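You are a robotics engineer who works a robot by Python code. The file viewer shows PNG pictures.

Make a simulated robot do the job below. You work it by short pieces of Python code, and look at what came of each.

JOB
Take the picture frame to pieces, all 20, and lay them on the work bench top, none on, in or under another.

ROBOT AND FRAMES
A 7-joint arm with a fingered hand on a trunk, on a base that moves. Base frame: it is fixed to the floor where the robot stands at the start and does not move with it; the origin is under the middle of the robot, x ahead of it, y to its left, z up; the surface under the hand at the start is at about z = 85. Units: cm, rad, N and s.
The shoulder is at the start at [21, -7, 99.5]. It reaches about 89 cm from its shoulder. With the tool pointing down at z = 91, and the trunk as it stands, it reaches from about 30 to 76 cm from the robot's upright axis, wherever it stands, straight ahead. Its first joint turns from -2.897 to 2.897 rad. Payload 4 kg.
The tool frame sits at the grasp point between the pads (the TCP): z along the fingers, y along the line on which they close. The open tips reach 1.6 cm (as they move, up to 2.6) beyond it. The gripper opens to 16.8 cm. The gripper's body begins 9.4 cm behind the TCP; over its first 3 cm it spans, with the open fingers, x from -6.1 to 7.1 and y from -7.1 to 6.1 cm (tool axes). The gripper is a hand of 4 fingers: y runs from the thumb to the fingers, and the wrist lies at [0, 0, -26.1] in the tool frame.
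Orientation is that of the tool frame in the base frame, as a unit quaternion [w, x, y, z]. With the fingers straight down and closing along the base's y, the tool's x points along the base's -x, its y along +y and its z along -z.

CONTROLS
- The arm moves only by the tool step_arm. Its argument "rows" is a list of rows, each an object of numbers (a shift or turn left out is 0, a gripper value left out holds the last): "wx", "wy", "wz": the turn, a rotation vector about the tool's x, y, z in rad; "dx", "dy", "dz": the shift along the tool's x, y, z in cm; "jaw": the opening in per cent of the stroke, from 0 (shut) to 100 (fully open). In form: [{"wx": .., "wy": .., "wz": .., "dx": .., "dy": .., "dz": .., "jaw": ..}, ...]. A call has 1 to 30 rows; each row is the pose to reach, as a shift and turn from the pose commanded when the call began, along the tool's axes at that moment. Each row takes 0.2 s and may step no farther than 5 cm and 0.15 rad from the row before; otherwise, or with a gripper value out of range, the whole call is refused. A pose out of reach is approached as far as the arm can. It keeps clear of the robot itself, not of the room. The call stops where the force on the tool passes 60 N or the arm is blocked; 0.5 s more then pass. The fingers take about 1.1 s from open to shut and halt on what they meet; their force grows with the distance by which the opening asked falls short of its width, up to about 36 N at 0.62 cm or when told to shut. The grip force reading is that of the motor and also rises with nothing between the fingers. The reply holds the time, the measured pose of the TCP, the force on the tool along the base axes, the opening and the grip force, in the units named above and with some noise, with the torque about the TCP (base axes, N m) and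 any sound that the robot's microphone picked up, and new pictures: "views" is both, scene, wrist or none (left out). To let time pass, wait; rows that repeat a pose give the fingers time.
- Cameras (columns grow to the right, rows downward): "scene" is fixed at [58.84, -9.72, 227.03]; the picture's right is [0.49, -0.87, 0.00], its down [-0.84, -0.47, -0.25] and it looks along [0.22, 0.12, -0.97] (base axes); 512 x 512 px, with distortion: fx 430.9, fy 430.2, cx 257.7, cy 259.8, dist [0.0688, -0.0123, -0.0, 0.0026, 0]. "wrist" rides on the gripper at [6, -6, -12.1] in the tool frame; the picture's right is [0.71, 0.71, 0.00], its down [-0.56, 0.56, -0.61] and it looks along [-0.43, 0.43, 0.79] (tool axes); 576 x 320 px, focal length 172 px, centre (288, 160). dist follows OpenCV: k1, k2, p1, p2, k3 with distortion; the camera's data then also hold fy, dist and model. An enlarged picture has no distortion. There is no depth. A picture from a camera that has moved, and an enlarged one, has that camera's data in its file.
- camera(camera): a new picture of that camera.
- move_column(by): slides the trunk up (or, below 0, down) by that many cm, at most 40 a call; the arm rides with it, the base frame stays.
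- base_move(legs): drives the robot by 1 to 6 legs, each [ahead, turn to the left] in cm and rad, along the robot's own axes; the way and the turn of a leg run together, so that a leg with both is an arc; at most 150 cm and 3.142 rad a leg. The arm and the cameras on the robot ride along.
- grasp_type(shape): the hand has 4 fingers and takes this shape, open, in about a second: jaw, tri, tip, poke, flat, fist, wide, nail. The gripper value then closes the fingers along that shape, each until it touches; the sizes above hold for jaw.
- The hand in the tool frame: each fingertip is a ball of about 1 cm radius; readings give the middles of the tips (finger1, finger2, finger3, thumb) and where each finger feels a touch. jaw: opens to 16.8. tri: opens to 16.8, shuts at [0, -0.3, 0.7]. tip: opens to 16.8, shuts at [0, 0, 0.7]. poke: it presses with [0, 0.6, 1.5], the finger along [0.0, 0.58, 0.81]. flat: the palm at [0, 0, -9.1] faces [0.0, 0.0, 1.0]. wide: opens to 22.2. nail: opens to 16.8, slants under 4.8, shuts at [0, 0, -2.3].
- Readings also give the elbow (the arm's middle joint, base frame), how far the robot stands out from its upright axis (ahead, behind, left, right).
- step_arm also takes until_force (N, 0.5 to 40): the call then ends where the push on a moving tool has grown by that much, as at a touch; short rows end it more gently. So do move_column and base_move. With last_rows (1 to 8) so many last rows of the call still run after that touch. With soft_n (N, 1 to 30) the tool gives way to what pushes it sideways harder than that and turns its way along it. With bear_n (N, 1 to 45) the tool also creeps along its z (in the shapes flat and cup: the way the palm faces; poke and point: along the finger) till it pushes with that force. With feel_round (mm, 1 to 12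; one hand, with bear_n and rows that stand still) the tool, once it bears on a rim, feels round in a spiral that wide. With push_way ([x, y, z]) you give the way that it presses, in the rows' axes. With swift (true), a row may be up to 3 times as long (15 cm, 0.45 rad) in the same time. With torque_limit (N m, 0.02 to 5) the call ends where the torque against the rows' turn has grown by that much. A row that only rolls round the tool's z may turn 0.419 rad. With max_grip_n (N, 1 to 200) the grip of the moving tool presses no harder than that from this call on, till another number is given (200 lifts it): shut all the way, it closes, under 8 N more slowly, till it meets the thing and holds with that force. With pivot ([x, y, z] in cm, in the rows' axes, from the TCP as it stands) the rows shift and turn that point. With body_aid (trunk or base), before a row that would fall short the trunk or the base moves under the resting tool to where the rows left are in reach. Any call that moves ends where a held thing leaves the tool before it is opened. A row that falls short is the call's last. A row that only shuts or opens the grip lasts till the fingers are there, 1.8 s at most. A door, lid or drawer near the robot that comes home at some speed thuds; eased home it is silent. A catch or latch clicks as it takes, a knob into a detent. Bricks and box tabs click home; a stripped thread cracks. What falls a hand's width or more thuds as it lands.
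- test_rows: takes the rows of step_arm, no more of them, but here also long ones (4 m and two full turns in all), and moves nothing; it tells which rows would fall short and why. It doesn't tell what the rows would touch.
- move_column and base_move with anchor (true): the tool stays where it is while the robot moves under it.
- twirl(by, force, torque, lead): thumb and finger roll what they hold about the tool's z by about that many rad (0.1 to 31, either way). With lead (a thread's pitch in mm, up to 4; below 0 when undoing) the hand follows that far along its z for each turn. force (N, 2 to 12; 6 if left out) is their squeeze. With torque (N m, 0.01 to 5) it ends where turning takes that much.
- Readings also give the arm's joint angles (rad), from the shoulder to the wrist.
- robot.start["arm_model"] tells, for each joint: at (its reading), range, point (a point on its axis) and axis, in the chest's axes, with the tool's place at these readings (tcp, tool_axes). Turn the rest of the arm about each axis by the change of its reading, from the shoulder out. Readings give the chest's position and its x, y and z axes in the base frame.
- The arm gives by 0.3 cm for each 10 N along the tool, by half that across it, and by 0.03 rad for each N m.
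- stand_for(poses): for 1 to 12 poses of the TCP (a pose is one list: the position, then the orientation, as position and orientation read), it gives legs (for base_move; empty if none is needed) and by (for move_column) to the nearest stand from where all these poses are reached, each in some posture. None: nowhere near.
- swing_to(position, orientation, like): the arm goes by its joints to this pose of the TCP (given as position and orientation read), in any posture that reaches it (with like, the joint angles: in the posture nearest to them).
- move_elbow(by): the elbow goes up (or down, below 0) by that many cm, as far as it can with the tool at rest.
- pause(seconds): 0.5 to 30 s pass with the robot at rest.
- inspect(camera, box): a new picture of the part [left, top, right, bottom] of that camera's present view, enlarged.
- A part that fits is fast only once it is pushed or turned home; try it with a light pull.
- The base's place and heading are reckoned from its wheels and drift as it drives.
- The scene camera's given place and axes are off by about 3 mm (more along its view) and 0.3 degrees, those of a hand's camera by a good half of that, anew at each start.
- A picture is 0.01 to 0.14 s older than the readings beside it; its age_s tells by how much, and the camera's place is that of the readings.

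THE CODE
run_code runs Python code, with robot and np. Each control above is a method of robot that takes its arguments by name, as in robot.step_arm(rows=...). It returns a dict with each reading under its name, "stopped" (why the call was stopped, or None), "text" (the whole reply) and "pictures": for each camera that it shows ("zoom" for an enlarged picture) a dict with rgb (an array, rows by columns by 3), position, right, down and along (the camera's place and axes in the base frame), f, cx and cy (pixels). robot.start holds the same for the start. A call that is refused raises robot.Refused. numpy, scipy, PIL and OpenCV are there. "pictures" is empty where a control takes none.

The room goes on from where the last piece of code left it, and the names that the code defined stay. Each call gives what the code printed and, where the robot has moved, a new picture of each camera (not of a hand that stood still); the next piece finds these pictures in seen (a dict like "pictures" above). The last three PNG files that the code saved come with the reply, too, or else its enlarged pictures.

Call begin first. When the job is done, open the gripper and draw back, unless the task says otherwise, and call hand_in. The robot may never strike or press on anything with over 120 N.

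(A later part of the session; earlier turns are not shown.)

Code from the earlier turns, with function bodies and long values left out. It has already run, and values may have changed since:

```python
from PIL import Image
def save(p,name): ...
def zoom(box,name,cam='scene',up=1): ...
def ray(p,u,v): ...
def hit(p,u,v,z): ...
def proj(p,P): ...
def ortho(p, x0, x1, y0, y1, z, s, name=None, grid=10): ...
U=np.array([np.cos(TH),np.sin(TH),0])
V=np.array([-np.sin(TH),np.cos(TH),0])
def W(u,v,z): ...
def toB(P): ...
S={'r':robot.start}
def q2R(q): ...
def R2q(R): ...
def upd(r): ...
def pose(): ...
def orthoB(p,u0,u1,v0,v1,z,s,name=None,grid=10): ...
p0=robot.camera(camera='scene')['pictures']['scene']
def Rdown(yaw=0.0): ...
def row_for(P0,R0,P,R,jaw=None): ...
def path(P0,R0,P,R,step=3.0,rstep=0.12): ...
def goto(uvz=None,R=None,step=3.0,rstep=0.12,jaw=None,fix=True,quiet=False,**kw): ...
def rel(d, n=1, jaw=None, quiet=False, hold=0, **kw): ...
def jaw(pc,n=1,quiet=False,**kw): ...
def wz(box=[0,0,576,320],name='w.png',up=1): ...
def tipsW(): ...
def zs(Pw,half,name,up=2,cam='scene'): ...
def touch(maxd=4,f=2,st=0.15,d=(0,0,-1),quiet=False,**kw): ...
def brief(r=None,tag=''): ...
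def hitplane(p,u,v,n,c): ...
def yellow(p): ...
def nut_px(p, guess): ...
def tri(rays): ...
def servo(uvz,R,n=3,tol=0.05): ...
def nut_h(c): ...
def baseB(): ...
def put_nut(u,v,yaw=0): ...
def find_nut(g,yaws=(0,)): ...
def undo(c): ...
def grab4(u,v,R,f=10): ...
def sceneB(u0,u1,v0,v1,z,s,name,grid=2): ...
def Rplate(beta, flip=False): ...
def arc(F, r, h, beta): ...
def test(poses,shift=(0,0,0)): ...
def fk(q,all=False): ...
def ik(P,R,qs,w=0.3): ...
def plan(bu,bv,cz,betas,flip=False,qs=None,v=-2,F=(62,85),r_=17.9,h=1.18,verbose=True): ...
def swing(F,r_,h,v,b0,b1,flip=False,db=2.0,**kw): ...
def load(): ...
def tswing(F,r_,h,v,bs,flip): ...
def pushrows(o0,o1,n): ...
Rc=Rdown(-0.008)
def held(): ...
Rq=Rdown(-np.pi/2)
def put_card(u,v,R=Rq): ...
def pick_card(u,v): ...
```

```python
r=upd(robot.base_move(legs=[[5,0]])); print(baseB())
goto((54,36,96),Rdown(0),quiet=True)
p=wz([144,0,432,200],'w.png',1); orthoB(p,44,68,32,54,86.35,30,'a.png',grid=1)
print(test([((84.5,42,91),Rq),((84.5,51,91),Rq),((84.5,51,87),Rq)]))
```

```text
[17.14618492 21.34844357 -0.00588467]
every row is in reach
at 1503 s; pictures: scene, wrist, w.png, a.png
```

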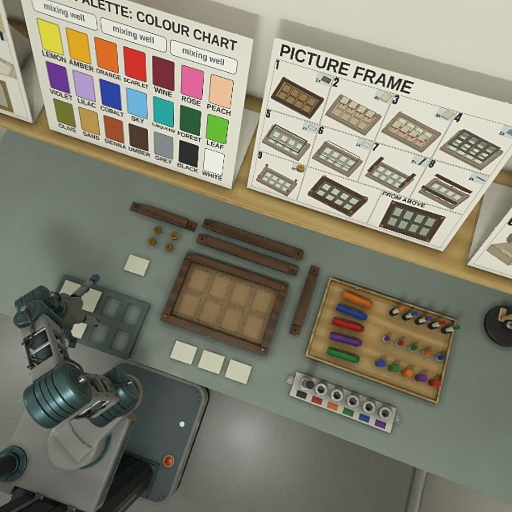

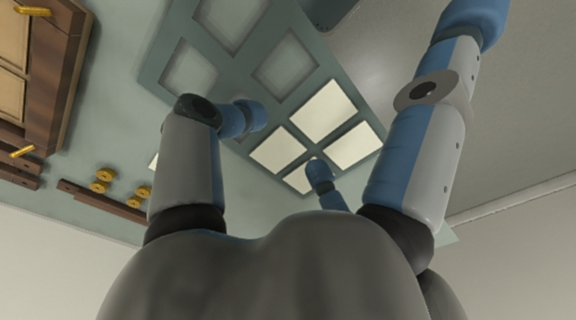

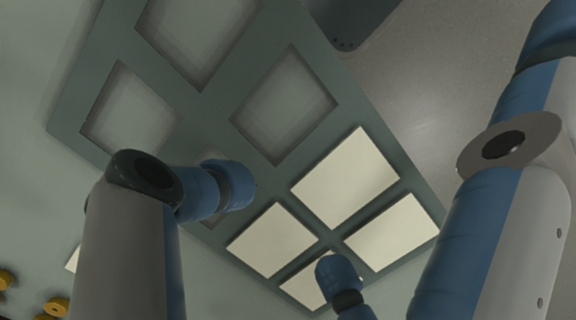

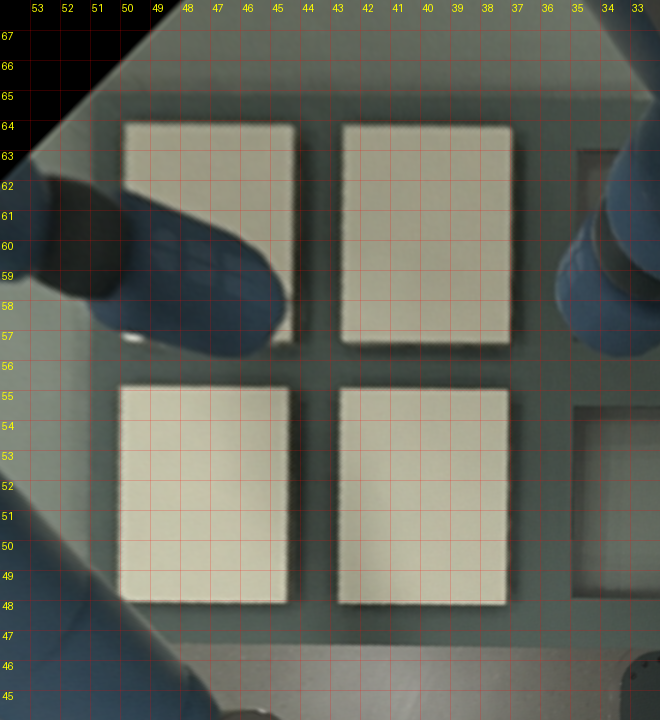

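```python
def move_card(a,b):
    if not pick_card(*a): return False
    r=goto((70,b[1],92),Rq,step=1.5,rstep=0.08,fix=False,quiet=True)
    r=goto((b[0],b[1],90),Rq,step=1.5,rstep=0.08,fix=False,quiet=True)
    return put_card(*b)
ok=move_card((51.4,39.85),(84.5,42))
if ok: ok=move_card((60.15,39.75),(84.5,51.2))
goto((60,8,100),Rdown(0),fix=False,quiet=True)
pz=sceneB(42,100,10,70,86,13,'b.png',5)
```

```text
t 1510.6 uvz [51.39 39.94 87.63] y [0.012 1.    0.002] z [ 0.     0.002 -1.   ] F [0.5 0.4 0.4] w 5.42 g 0.0 STOP:stopped in row 13: the force on the tool changed by as much as was ask ['touch: [None, None, None, [-0.15, -3.78, 1.85]]']
 t 1512.7 uvz [51.46 39.9  87.73] y [0.012 1.    0.002] z [ 0.     0.002 -1.   ] F [-0.4 -1.1  2.9] w 4.32 g 11.7  ['mean force: [0.48, -0.52, 4.61]', 'touch: [None, [-0.02, 2.89, 1.44], None, [-0.07, -2.69, 1.48]]']
 t 1515.9 uvz [51.3  39.89 91.91] y [0.012 1.    0.002] z [ 0.     0.002 -1.   ] F [ 0.1 -0.1  0.8] w 4.32 g 11.6  ['touch: [None, [0.04, 2.96, 1.58], None, [-0.05, -2.66, 1.56]]']
 t 1527.5 uvz [84.54 42.07 86.94] y [ 1.    -0.007  0.   ] z [ 0.  0. -1.] F [-0.  -0.1  0.8] w 4.32 g 12.2 STOP:stopped in row 13: the force on the tool changed by as much as was ask ['touch: [None, [-0.03, 2.88, 1.53], None, [-0.15, -2.64, 1.61]]']
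 t 1540.8 uvz [60.22 39.75 87.71] y [ 0.008  1.    -0.004] z [-0.002 -0.004 -1.   ] F [-0.3  0.5  1. ] w 5.29 g 0.0 STOP:stopped in row 14: the force on the tool changed by as much as was ask ['touch: [None, [-0.07, 3.81, 1.68], None, [-0.11, -3.78, 1.81]]']
 t 1542.6 uvz [60.22 39.97 87.76] y [ 0.006  1.    -0.002] z [-0.    -0.002 -1.   ] F [-0.   0.5  4.1] w 4.23 g 12.1  ['mean force: [-0.08, 0.35, 4.58]', 'touch: [None, [0.08, 2.67, 1.49], None, [-0.03, -2.86, 1.61]]']
 t 1545.6 uvz [60.17 39.89 91.86] y [ 0.006  1.    -0.004] z [-0.    -0.004 -1.   ] F [-0.6  0.7  0.3] w 4.26 g 11.5  ['touch: [None, [0.14, 2.71, 1.52], None, [0.03, -2.78, 1.71]]']
 t 1557.3 uvz [84.49 51.09 86.91] y [1.    0.006 0.002] z [ 0.002  0.001 -1.   ] F [-0.4 -0.   0.8] w 4.26 g 12.1 STOP:stopped in row 14: the force on the tool changed by as much as was ask ['touch: [None, [0.1, 2.82, 1.59], None, [0.0, -2.78, 1.6]]']
at 1564 s; pictures: scene, wrist, b.png
```

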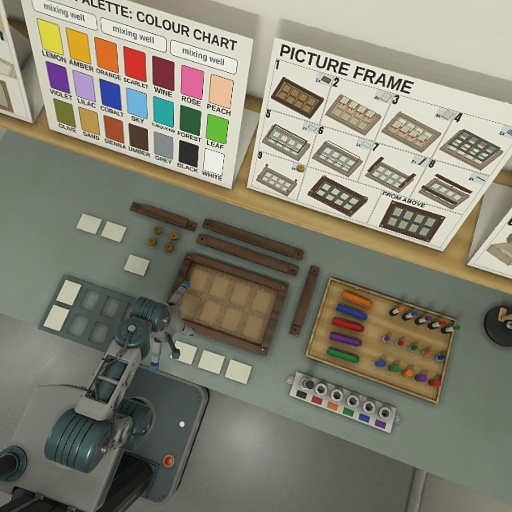

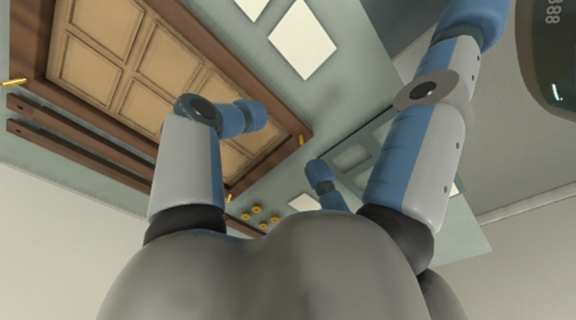

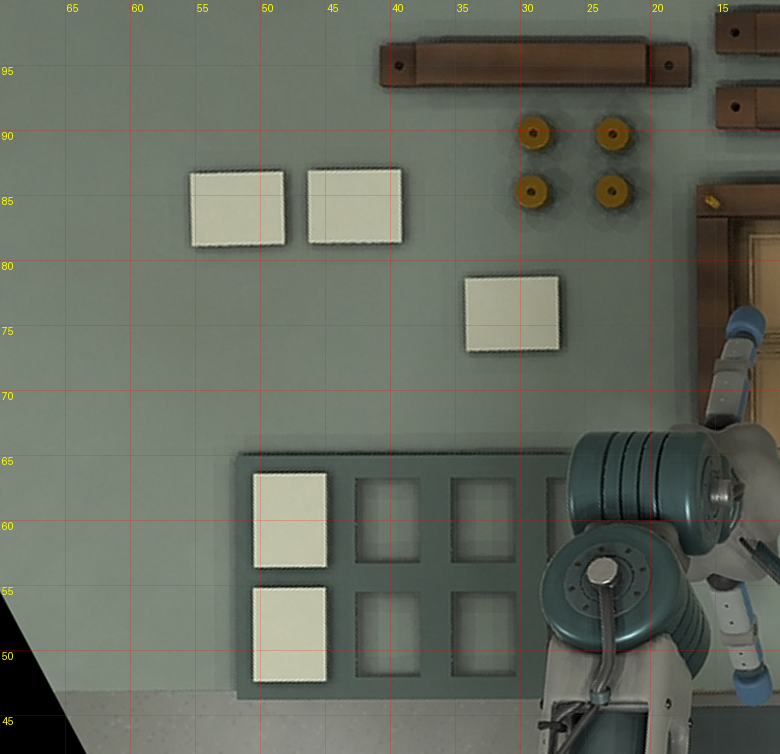

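```python
ok=move_card((51.45,47.15),(76,39.4))
if ok: ok=move_card((60.2,47.0),(76,48.8))
goto((60,8,100),Rdown(0),fix=False,quiet=True)
pz=sceneB(42,100,10,70,86,13,'b.png',5)
```

```text
t 1574.5 uvz [51.26 47.28 87.65] y [0.008 1.    0.006] z [-0.005  0.007 -1.   ] F [-0.2 -0.8  0. ] w 5.41 g 0.1 STOP:stopped in row 13: the force on the tool changed by as much as was ask ['touch: [None, None, None, [-0.39, -3.75, 1.78]]']
 t 1576.6 uvz [51.23 47.19 87.8 ] y [0.008 1.    0.01 ] z [-0.005  0.01  -1.   ] F [-0.4  0.1  5.5] w 4.37 g 11.6  ['mean force: [-0.49, 0.43, 4.78]', 'touch: [None, [0.03, 2.9, 1.57], None, [0.02, -2.7, 1.46]]']
 t 1579.7 uvz [51.27 47.24 91.94] y [0.008 1.    0.008] z [-0.005  0.008 -1.   ] F [ 0.3  0.  -0.5] w 4.28 g 12.3  ['touch: [None, [0.01, 2.76, 1.56], None, [0.01, -2.65, 1.45]]']
 t 1590.5 uvz [75.89 39.46 86.94] y [1.    0.001 0.003] z [ 0.003 -0.    -1.   ] F [-0.3  0.2  0. ] w 4.28 g 12.2 STOP:stopped in row 14: the force on the tool changed by as much as was ask ['touch: [None, [0.0, 2.78, 1.51], None, [0.03, -2.79, 1.56]]']
 t 1603.9 uvz [60.29 47.08 87.63] y [0.014 1.    0.002] z [-0.004  0.002 -1.   ] F [ 0.3 -1.4  0.9] w 5.42 g 0.0 STOP:stopped in row 14: the force on the tool changed by as much as was ask ['touch: [None, [-0.25, 3.83, 1.78], None, [-0.33, -3.82, 1.78]]']
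 t 1605.6 uvz [60.31 47.12 87.71] y [0.014 1.    0.002] z [-0.002  0.002 -1.   ] F [ 0.2 -0.4  6.5] w 4.34 g 12.6  ['mean force: [-0.01, 0.2, 5.01]', 'touch: [None, [-0.05, 2.71, 1.48], None, [0.04, -2.77, 1.47]]']
 t 1608.6 uvz [60.12 47.01 91.85] y [0.014 1.    0.002] z [-0.004  0.002 -1.   ] F [-0.2 -1.1 -0.1] w 4.38 g 11.8  ['touch: [None, [0.02, 2.69, 1.51], None, [0.06, -2.8, 1.56]]']
 t 1619.9 uvz [75.89 48.73 86.83] y [ 1.    -0.003 -0.002] z [-0.002 -0.001 -1.   ] F [ 0.4 -0.2  1.6] w 4.39 g 11.6 STOP:stopped in row 14: the force on the tool changed by as much as was ask ['touch: [None, [-0.06, 2.67, 1.51], [-9.6, 0.0, 1.35], [-0.02, -2.84, 1.64]]']
at 1627 s; pictures: scene, wrist, b.png
```

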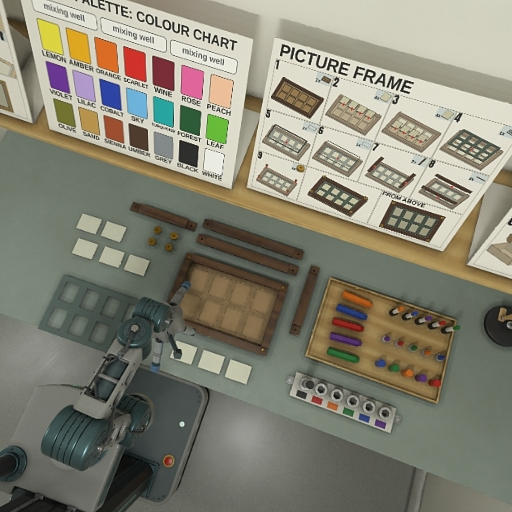

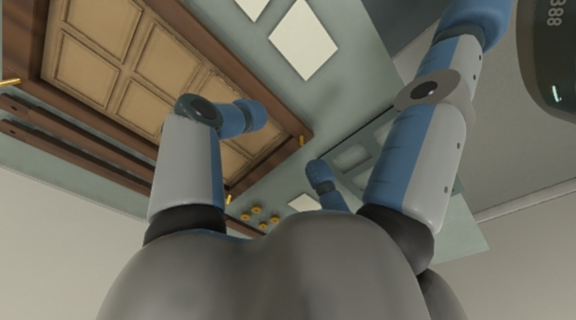

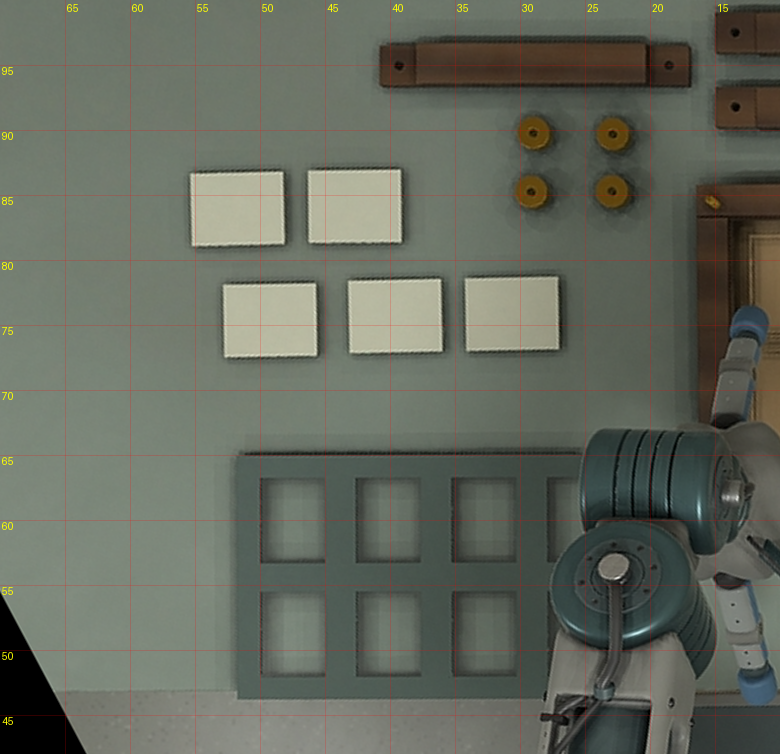

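```python
r=upd(robot.grasp_type(shape='jaw')); jaw(30,quiet=True)
goto((58,21,104),Rdown(0),fix=False,quiet=True)
r=upd(robot.base_move(legs=[[-14,0],[0,1.575],[34,0],[0,-1.57],[12,0]])); brief(); print(baseB())
goto((62,66,112),Rdown(0.3),fix=False)
jaw(100,quiet=True)
p=robot.camera(camera='wrist')['pictures']['wrist']; orthoB(p,40,112,40,110,85,12,'a.png',grid=5)
jaw(30,quiet=True)
goto((55.6,35.7,93),Rdown(-np.pi/4-0.008))
p=wz([144,0,432,200],'w.png',1); orthoB(p,44,68,22,50,85.9,30,'b.png',grid=1);
```

```text
t 1643.3 uvz [ 56.54  53.09 103.74] y [0.034 0.999 0.002] z [-0.004  0.002 -1.   ] F [-0.3 -0.6 -0.2] w 4.98 g 0.0  
[15.61784186 55.14334063 -0.04188467]
 t 1645.0 uvz [ 61.75  65.98 111.96] y [-0.296  0.955 -0.003] z [-0.002 -0.004 -1.   ] F [ 0.1 -0.1  0.2] w 4.98 g 0.0  
 t 1652.4 uvz [55.64 35.72 92.88] y [ 0.713  0.701 -0.001] z [ 0.001 -0.003 -1.   ] F [ 0.2 -0.3 -0.3] w 5.06 g 0.1
at 1652 s; pictures: scene, wrist, a.png, w.png, b.png
```

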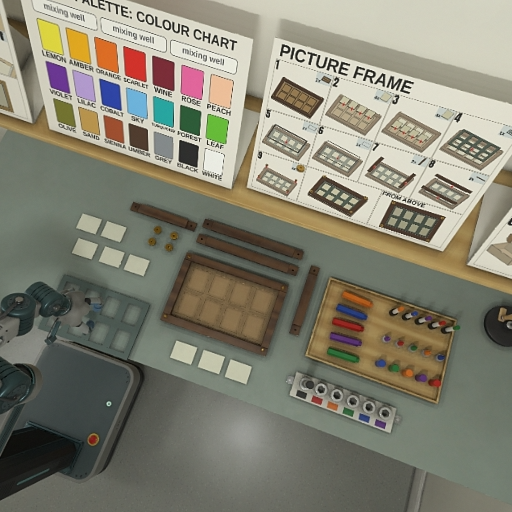

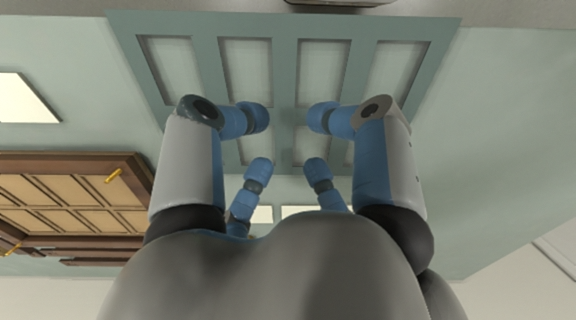

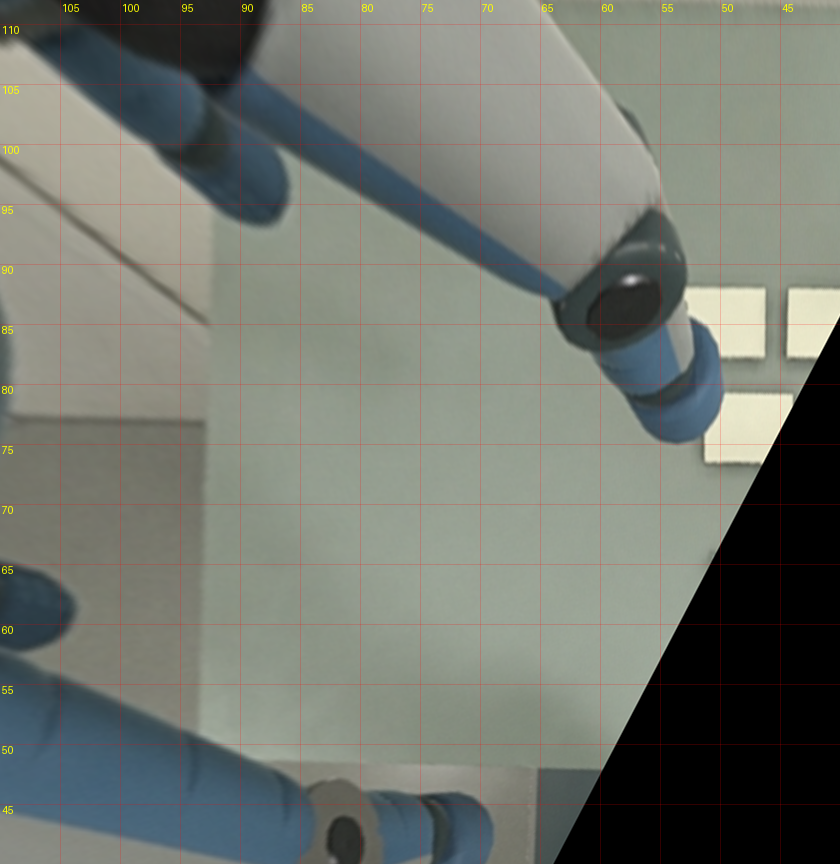

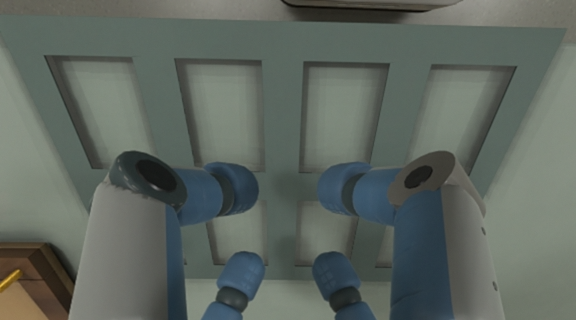

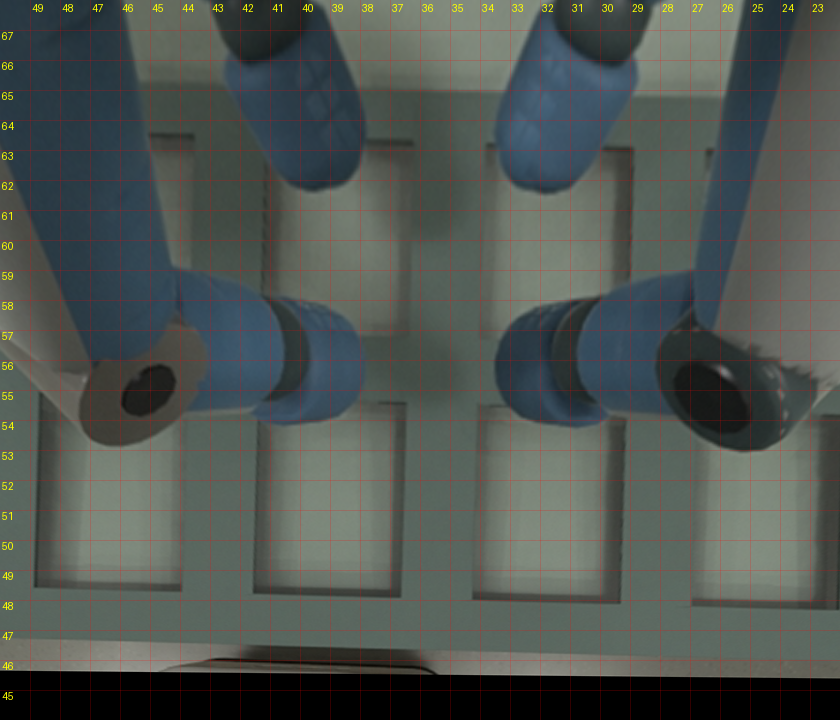

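```python
YW=-0.025; Rm=Rdown(-np.pi/4+YW)
goto((55.75,35.25,88.5),Rm,quiet=True); servo((55.75,35.25,88.5),Rm,n=4,tol=0.08)
r=touch(2.0,2,0.12)
rel((0,0,0.08),1,quiet=True)
r=jaw(0,n=2,max_grip_n=6)
r=rel((0,0,1.0),6)
p=wz([144,0,432,200],'b.png',1); print(r['fingertips'])
```

```text
t 1657.2 uvz [55.84 35.22 86.85] y [0.725 0.689 0.001] z [ 0.002 -0.001 -1.   ] F [0.4 0.5 1.9] w 5.06 g 0.0 STOP:stopped in row 15: the force on the tool changed by as much as was ask ['touch: [[3.63, 0.02, 1.76], None, None, None]']
 t 1659.1 uvz [55.93 35.21 87.16] y [0.725 0.689 0.001] z [ 0.004 -0.002 -1.   ] F [-1.1  0.7  4.5] w 3.13 g 6.1  ['mean force: [-0.35, 0.18, 1.16]', 'touch: [[2.03, -0.12, 1.39], [-0.34, 2.05, 1.39], [-1.96, 0.28, 1.38], [-0.49, -2.36, 1.53]]']
[[2.14, -0.05, 0.59], [-0.02, 2.1, 0.53], [-2.06, 0.03, 0.58], [0.14, -2.21, 0.49]]
 t 1660.6 uvz [55.86 35.08 88.14] y [0.725 0.689 0.001] z [ 0.004 -0.002 -1.   ] F [-0.5 -0.3 -0.8] w 3.06 g 4.3  ['touch: [[2.03, -0.05, 1.51], [-0.34, 2.02, 1.51], [-2.1, 0.42, 1.42], [0.17, -2.16, 1.55]]']
[[2.06, 0.0, 0.6], [-0.02, 2.1, 0.53], [-2.09, 0.03, 0.49], [0.14, -2.21, 0.49]]
at 1661 s; pictures: scene, wrist, b.png
```

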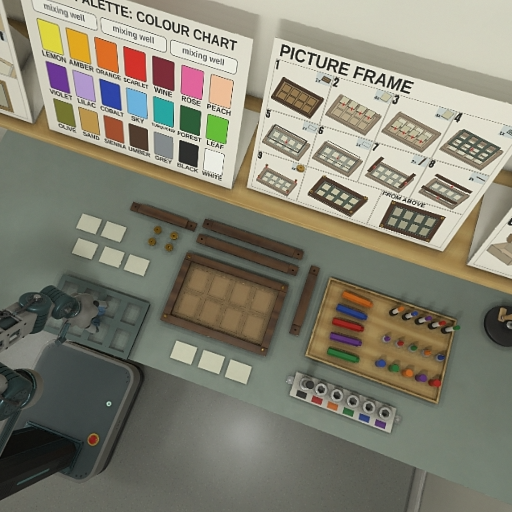

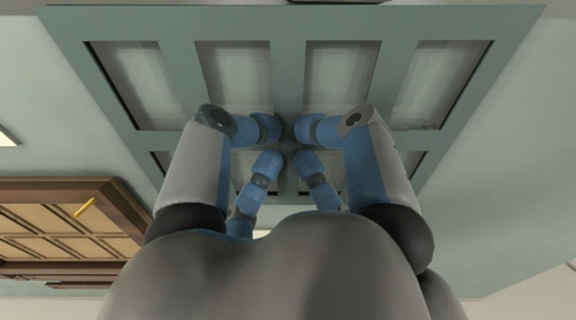

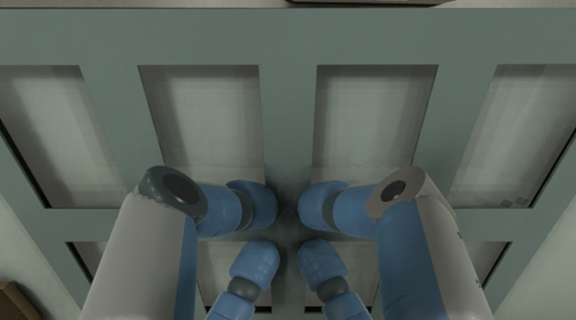

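```python
r=jaw(0,n=2,max_grip_n=11)
r=rel((0,0,1.5),8); load()
r=rel((3,12,0),14)
pz=sceneB(42,75,15,66,86,16,'b.png',5)
```

```text
t 1661.1 uvz [55.85 35.09 88.13] y [0.725 0.689 0.001] z [ 0.002 -0.001 -1.   ] F [ 0.3  0.  -0.6] w 3.0 g 7.5  ['mean force: [-0.17, 0.07, -0.35]', 'touch: [[2.05, -0.03, 1.39], [-0.41, 2.09, 1.48], [-2.04, 0.33, 1.44], [0.16, -2.23, 1.4]]']
[[2.04, 0.04, 0.57], [-0.02, 2.1, 0.53], [-2.13, 0.06, 0.56], [0.14, -2.21, 0.49]]
 t 1663.0 uvz [55.86 35.22 89.49] y [0.725 0.689 0.001] z [ 0.004 -0.002 -1.   ] F [ 0.  -0.3  0.1] w 3.03 g 7.4  ['touch: [[2.03, -0.05, 1.47], [-0.35, 2.14, 1.54], [-2.11, 0.39, 1.49], [0.08, -2.17, 1.46]]']
mean F [ 0.   -0.03 -0.13] T [0.03 0.01 0.02] touch [[2.1, 0.02, 1.44], [-0.39, 2.08, 1.5], [-2.17, 0.39, 1.47], [0.13, -2.12, 1.47]] q [0.932, -0.745, 0.066, 2.421, 0.002, 0.654, -0.99]
 t 1667.3 uvz [58.79 47.21 89.64] y [ 0.725  0.689 -0.001] z [ 0.001 -0.003 -1.   ] F [ 0.1 -0.2  0.1] w 3.03 g 7.9  ['touch: [[2.04, -0.07, 1.4], [-0.33, 2.07, 1.49], [-2.14, 0.45, 1.46], [0.24, -2.21, 1.53]]']
at 1667 s; pictures: scene, wrist, b.png
```

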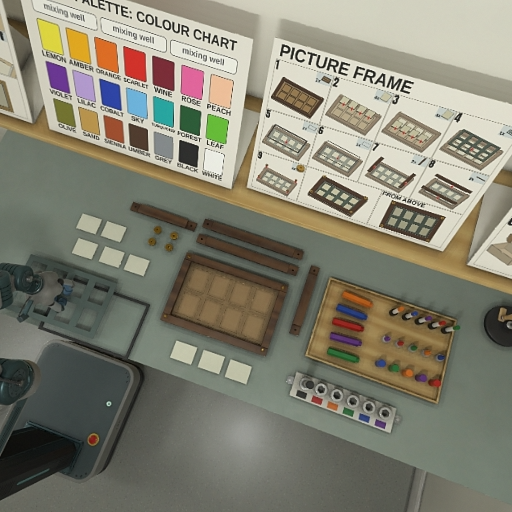

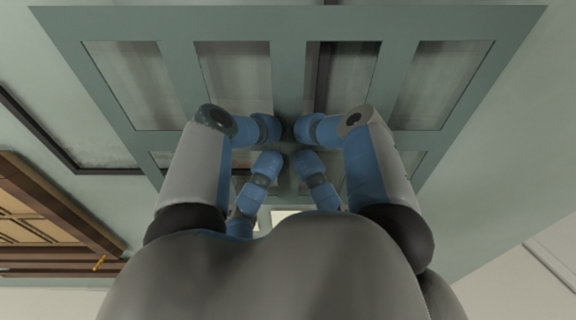

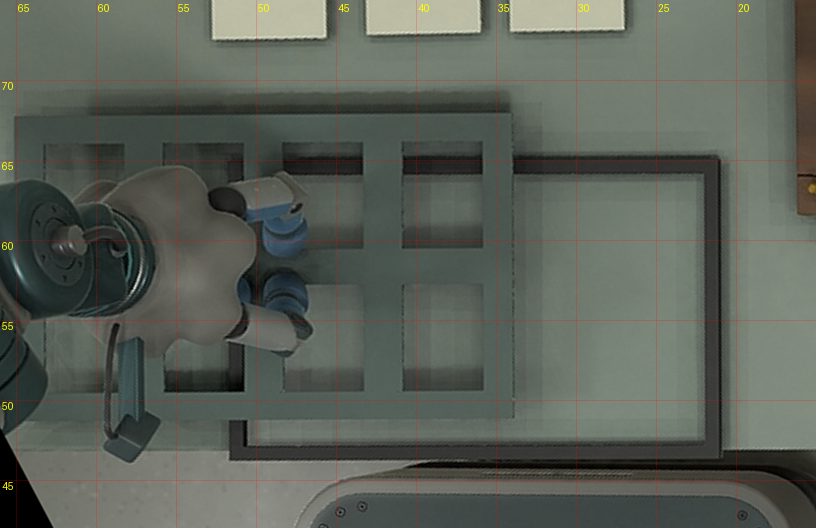

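```python
print(test([((62,73,89.6),Rm),((83.5,73,89.6),Rm),((83.5,73,86.8),Rm)]))
r=goto((63,73,89.6),Rm,step=1.0,fix=False)
r=goto((83.5,73,88.5),Rm,step=1.0)
if r['grasp_force']>3:
    goto((83.5,73,87.6),Rm,step=0.5,quiet=True)
    touch(1.3,2,0.1)
    rel((0,0,0.05),1,quiet=True)
    jaw(28)
    rel((0,0,1.5),5); rel((0,0,5),3)
goto((55,58,104),Rm,fix=False,quiet=True)
p=robot.camera(camera='wrist')['pictures']['wrist']
goto((45,50,112),Rm,fix=False,quiet=True)
pz=sceneB(60,104,40,96,85,14,'b.png',5)
```

```text
every row is in reach
 t 1673.0 uvz [62.88 73.21 89.61] y [0.725 0.689 0.001] z [-0.003  0.004 -1.   ] F [-0.4 -0.4 -1.4] w 3.03 g 7.4  ['touch: [[2.13, -0.1, 1.46], [-0.33, 2.08, 1.49], [-2.13, 0.38, 1.49], [0.26, -2.22, 1.41]]']
 t 1678.2 uvz [83.5  73.09 88.44] y [0.723 0.691 0.002] z [ 0.005 -0.003 -1.   ] F [ 0.6 -0.2 -1. ] w 3.04 g 7.7  ['touch: [[2.13, -0.26, 1.42], [-0.46, 2.14, 1.52], [-2.11, 0.39, 1.4], [0.22, -2.17, 1.47]]']
 t 1682.2 uvz [83.42 73.24 86.65] y [0.724 0.69  0.006] z [ 0.003  0.005 -1.   ] F [0.5 0.2 0. ] w 3.04 g 7.9 STOP:stopped in row 12: the force on the tool changed by as much as was ask ['touch: [[2.1, -0.18, 1.42], [-0.41, 2.13, 1.45], [-2.08, 0.27, 1.48], [0.4, -2.24, 1.52]]']
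 t 1683.9 uvz [83.41 73.23 86.64] y [0.724 0.69  0.005] z [ 0.001  0.006 -1.   ] F [-0.1 -0.3 -0.1] w 4.9 g 11.4  ['mean force: [0.06, 0.39, 1.4]']
[[2.8, 0.05, 0.55], [0.05, 2.78, 0.45], [-3.16, -0.08, 0.53], [-0.03, -3.15, 0.5]]
 t 1685.4 uvz [83.33 73.16 88.3 ] y [0.724 0.69  0.006] z [ 0.003  0.005 -1.   ] F [-0.5 -0.   0.4] w 4.65 g 0.1  
 t 1686.5 uvz [83.47 73.05 93.35] y [0.724 0.69  0.007] z [ 0.002  0.008 -1.   ] F [ 0.2 -0.2  0.3] w 4.65 g 0.1
at 1691 s; pictures: scene, wrist, b.png
```

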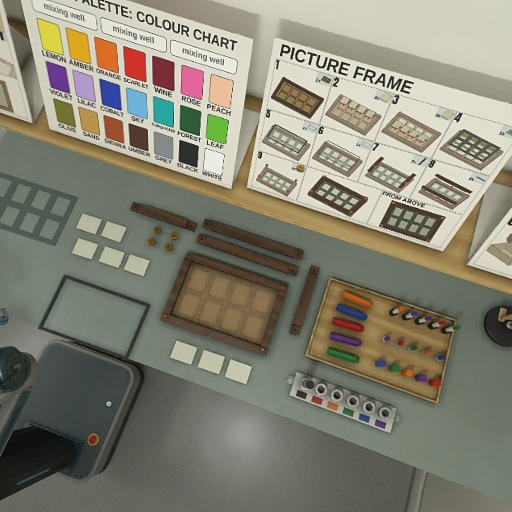

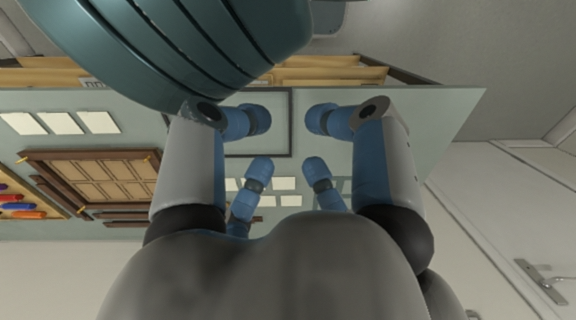

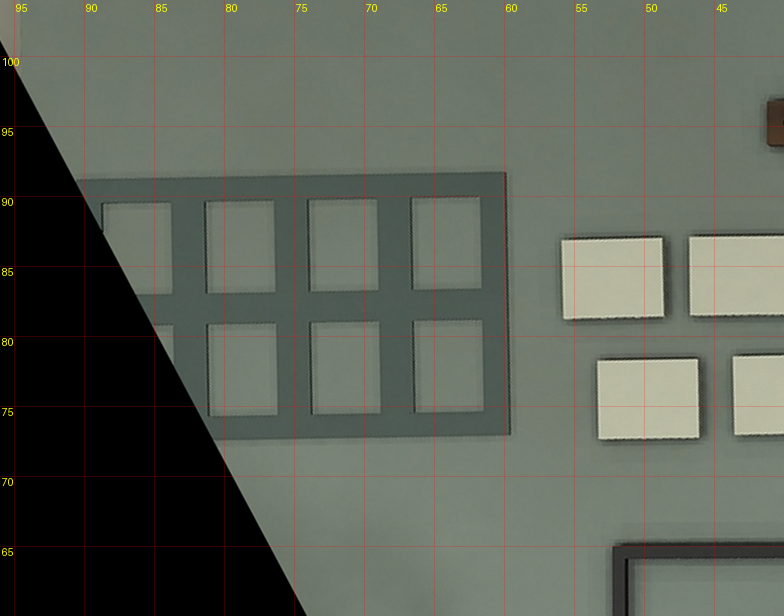

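```python
Rp=Rdown(YW)
goto((56,38,100),Rp,fix=False,quiet=True)
r=upd(robot.grasp_type(shape='tip')); jaw(85,quiet=True,max_grip_n=200)
goto((55.7,35.25,88.3),Rp); servo((55.7,35.25,88.3),Rp)
r=touch(2.2,2,0.1)
r=upd(robot.step_arm(rows=[{}]*5,bear_n=4)); brief()
P0,R0=pose(); dU=np.cos(YW)*U+np.sin(YW)*V
r=upd(robot.step_arm(rows=[row_for(P0,R0,P0+dU*0.25*i,R0) for i in range(1,15)],bear_n=4)); brief()
rel((0,0,4),4)
pz=sceneB(42,75,15,60,85.5,18,'b.png',2)
```

```text
t 1697.2 uvz [55.81 35.24 88.21] y [0.022 1.    0.   ] z [-0.002  0.    -1.   ] F [-0.2  0.1  0.6] w 14.33 g 0.1  
 t 1703.1 uvz [55.65 35.17 86.71] y [0.026 1.    0.   ] z [ 0.  0. -1.] F [-0.1 -1.   1.7] w 14.31 g 0.0 STOP:stopped in row 18: the force on the tool changed by as much as was ask ['touch: [None, [-0.03, 8.1, 1.48], None, [0.0, -8.14, 1.47]]']
 t 1704.3 uvz [55.65 35.15 86.67] y [0.026 1.    0.   ] z [ 0.  0. -1.] F [-0.5 -0.3  3.7] w 14.24 g 0.1  ['mean force: [0.28, -0.28, 3.27]', 'touch: [None, [0.06, 8.42, 1.49], None, [0.09, -8.51, 1.46]]']
 t 1707.7 uvz [59.05 34.99 86.9 ] y [0.026 1.    0.004] z [ 0.002  0.004 -1.   ] F [-0.5 -1.3  6.8] w 13.34 g 2.1  ['touch: [None, [0.1, 7.76, 1.66], None, [0.14, -8.02, 1.66]]']
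 t 1708.9 uvz [59.14 35.12 90.74] y [ 0.026  1.    -0.003] z [ 0.008 -0.003 -1.   ] F [ 0.3  0.  -1. ] w 14.39 g 0.1
at 1709 s; pictures: scene, wrist, b.png
```

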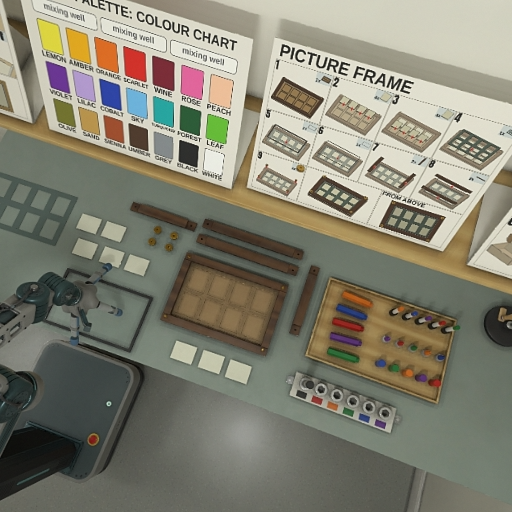

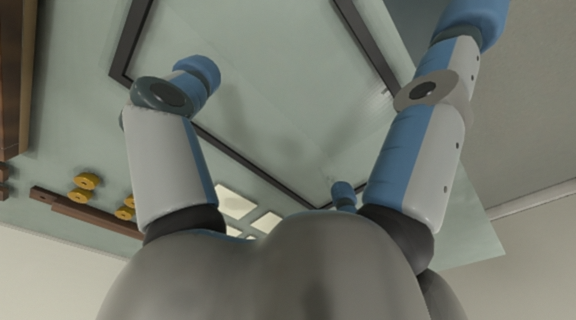

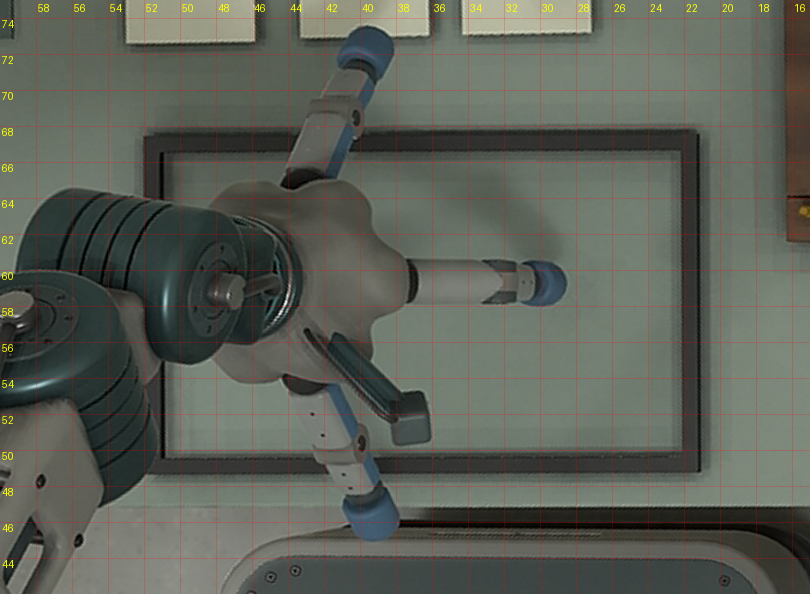

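```python
Rs=Rdown(-np.pi/2+YW); dV=np.array([-np.sin(YW),np.cos(YW),0])
jaw(70,quiet=True)
goto((58.5,46.5,90),Rs,rstep=0.12); goto((58.5,46.5,88),Rs,quiet=True)
r=touch(1.8,1.5,0.08)
z0=toB(pose()[0])[2]
servo((58.5,46.5,z0+0.17),Rs,n=3); brief()
p=wz([144,0,432,200],'w.png',1); orthoB(p,46,70,40,58,85.7,30,'a.png',grid=1)
r=rel(dV*6.5,20,until_force=3)
pz=sceneB(42,75,15,66,85.5,16,'b.png',2)
```

```text
t 1713.9 uvz [58.42 46.42 90.11] y [ 1.    -0.025  0.005] z [ 0.005  0.009 -1.   ] F [-0.2  0.2  0.3] w 11.75 g 0.0  
 t 1718.8 uvz [58.54 46.56 86.75] y [ 1.    -0.025  0.003] z [ 0.003 -0.    -1.   ] F [ 0.  -0.3  0.8] w 11.75 g 0.1 STOP:stopped in row 16: the force on the tool changed by as much as was ask ['touch: [None, None, None, [0.05, -7.35, 1.63]]']
 t 1720.1 uvz [58.56 46.45 86.87] y [ 1.    -0.024  0.006] z [ 0.006 -0.001 -1.   ] F [ 0.3 -0.5  0.2] w 11.75 g 0.2  
 t 1724.5 uvz [58.69 52.95 86.8 ] y [ 1.    -0.024  0.007] z [ 0.007 -0.002 -1.   ] F [ 0.1 -0.6 -0.4] w 11.75 g 0.2
at 1724 s; pictures: scene, wrist, w.png, a.png, b.png
```

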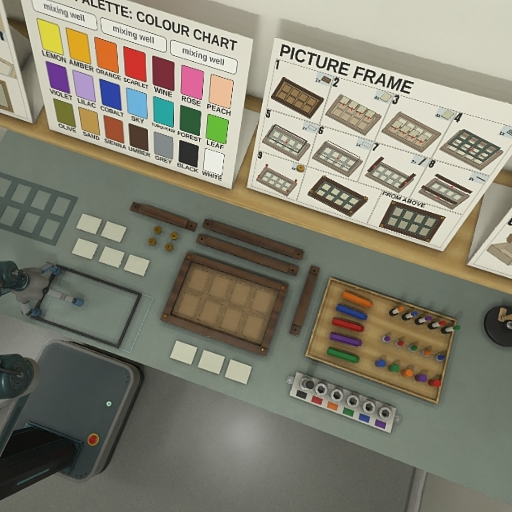

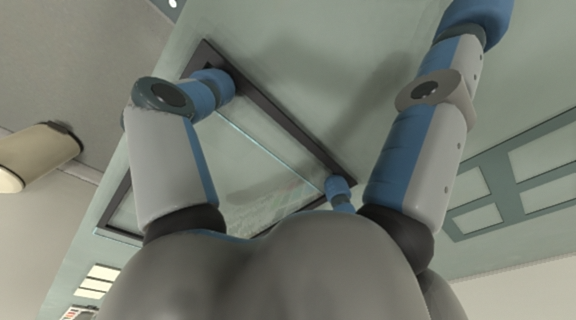

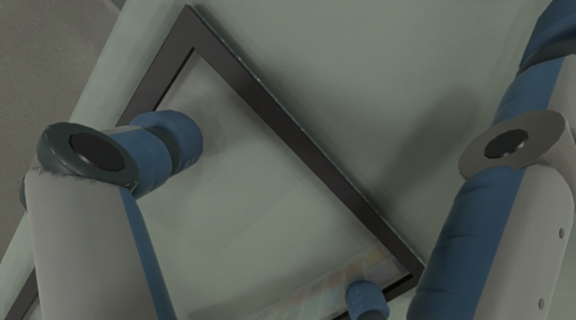

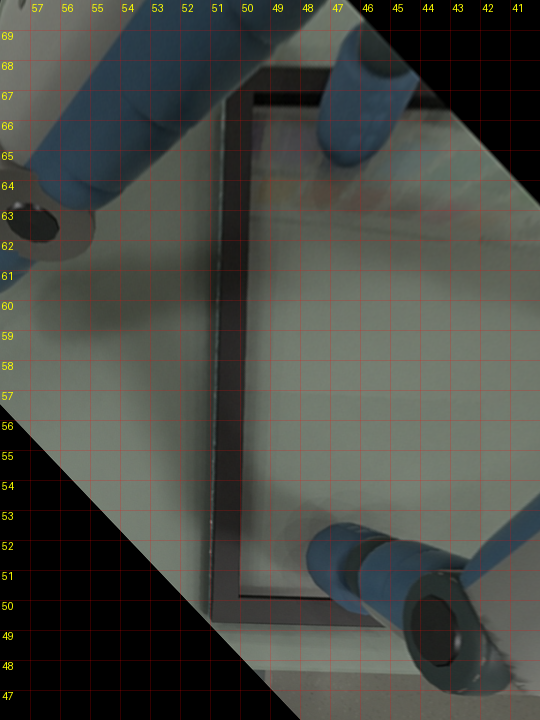

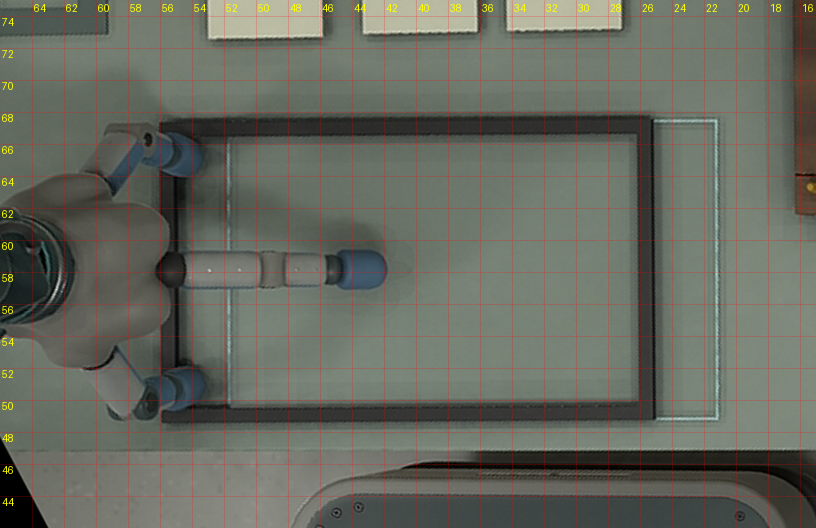

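```python
r=rel(dV*1.0+np.array([0,0,-0.14]),3)
P=toB(pose()[0])
r=rel(dV*15+np.array([0,0,86.66-P[2]]),28,until_force=3)
p=robot.camera(camera='wrist')['pictures']['wrist']; orthoB(p,44,74,40,80,85.5,18,'a.png',grid=2)
pz=sceneB(42,75,15,72,85.5,14,'b.png',2)
```

```text
t 1725.4 uvz [58.7  53.93 86.66] y [ 1.    -0.024  0.007] z [ 0.007 -0.002 -1.   ] F [ 0.9 -0.2 -0.5] w 11.75 g 0.0  
 t 1731.8 uvz [59.23 68.99 86.67] y [ 1.    -0.024  0.007] z [ 0.007 -0.002 -1.   ] F [ 0.5 -0.7  0.6] w 11.76 g 0.0
at 1732 s; pictures: scene, wrist, a.png, b.png
```

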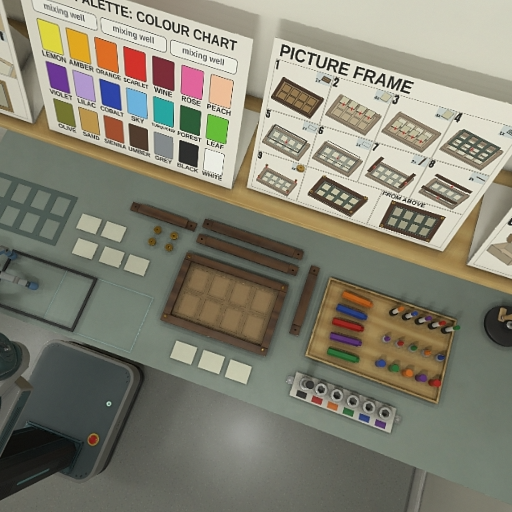

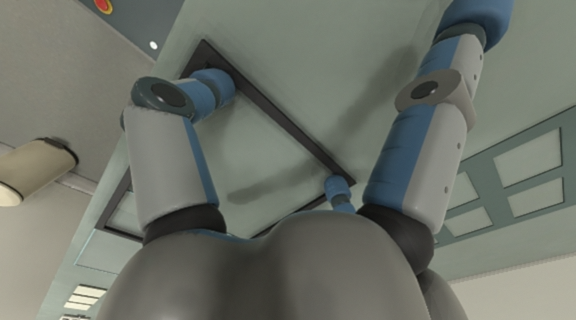

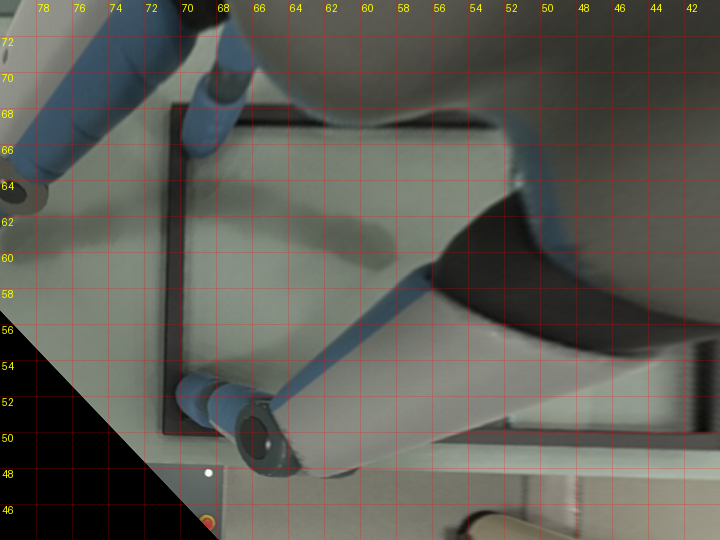

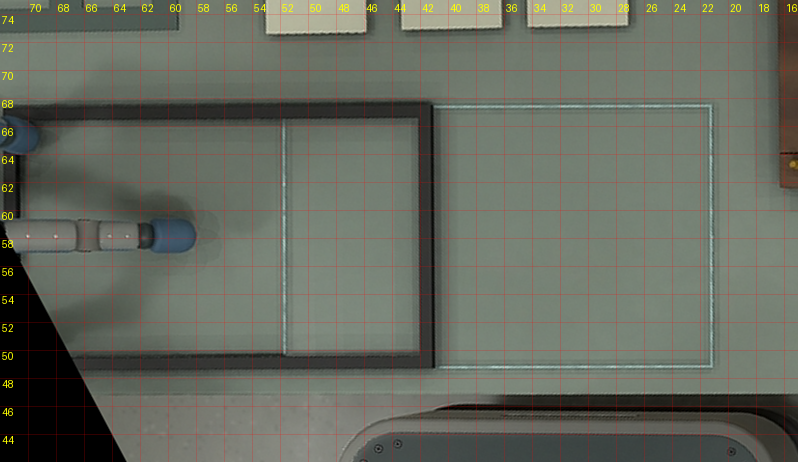

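```python
r=rel(dV*16.5+np.array([0.5,0,0]),28,until_force=3)
rel(-dV*0.8,2,quiet=True)
rel((0,0,6),4)
goto((56,68,108),Rdown(-np.pi/4+YW),fix=False)
r=upd(robot.grasp_type(shape='wide'))
p=robot.camera(camera='wrist')['pictures']['wrist']; orthoB(p,42,100,40,100,85.2,14,'a.png',grid=5)
pz=sceneB(42,95,15,82,85.3,13,'b.png',5)
```

```text
t 1739.0 uvz [60.08 85.48 86.63] y [ 1.    -0.024  0.007] z [ 0.007 -0.002 -1.   ] F [ 0.2 -0.4 -0.8] w 11.76 g 0.2  
 t 1740.9 uvz [60.15 84.69 92.75] y [ 1.    -0.024  0.006] z [ 0.006 -0.001 -1.   ] F [ 0.4 -0.3  0.5] w 11.76 g 0.0  
 t 1743.0 uvz [ 55.94  67.98 108.08] y [ 0.727  0.686 -0.001] z [-0.008  0.006 -1.   ] F [ 0.5 -0.3  0.6] w 11.76 g 0.2
at 1744 s; pictures: scene, wrist, a.png, b.png
```

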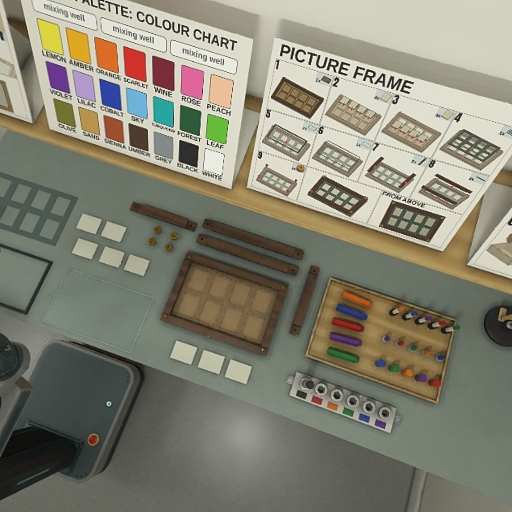

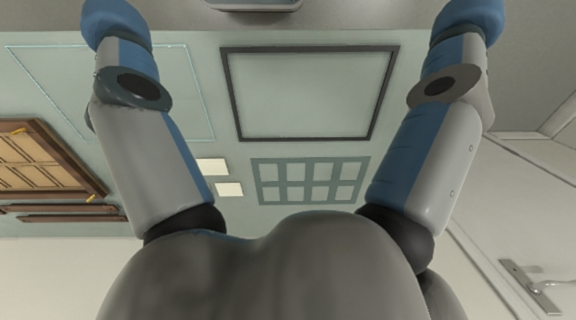

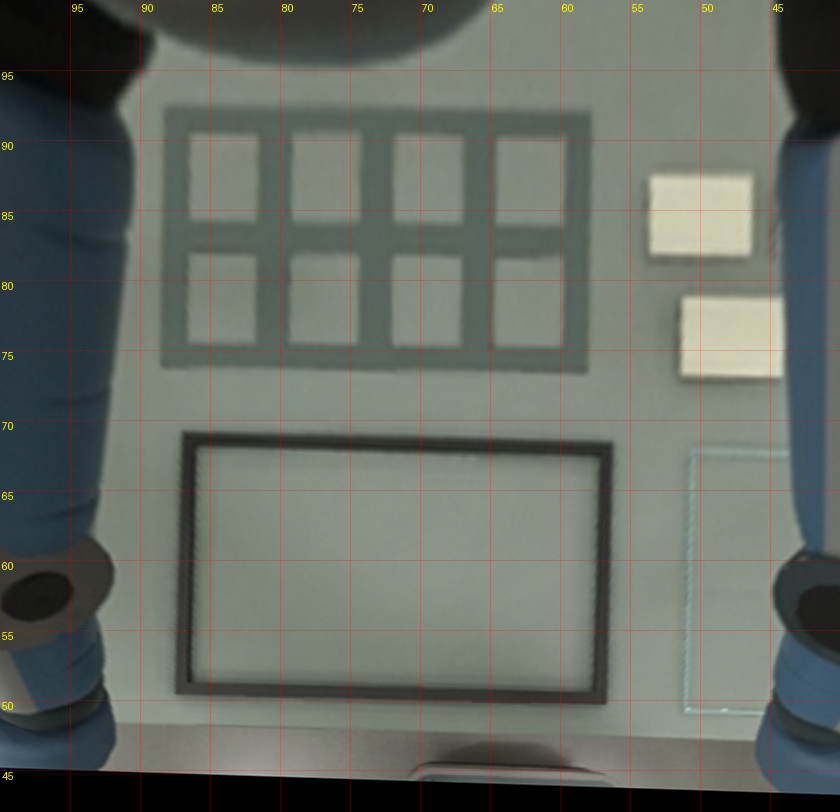

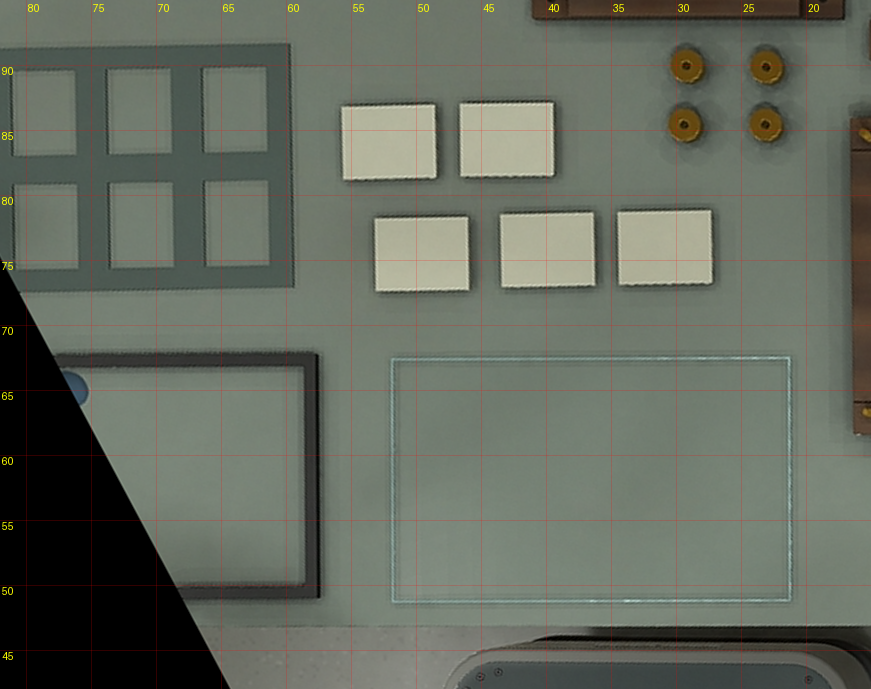

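```python
r=upd(robot.grasp_type(shape='jaw')); jaw(100,quiet=True)
goto((58,60,116),Rdown(0),fix=False,quiet=True)
r=upd(robot.base_move(legs=[[-32,0]])); brief()
r=upd(robot.pause(seconds=3))
p=robot.camera(camera='scene')['pictures']['scene']
pz=sceneB(42,104,-36,70,86,11,'a.png',0)
d=np.abs(np.asarray(p['rgb']).astype(int)-np.asarray(p0['rgb']).astype(int)).max(-1)
Image.fromarray(np.clip(d*3,0,255).astype(np.uint8)).resize((768,768)).save('b.png')
```

```text
t 1749.4 uvz [ 25.71  61.3  115.86] y [-0.002  1.    -0.002] z [ 0.004 -0.002 -1.   ] F [-0.1 -0.4  1.1] w 16.79 g 0.0
at 1752 s; pictures: scene, wrist, a.png, b.png
```

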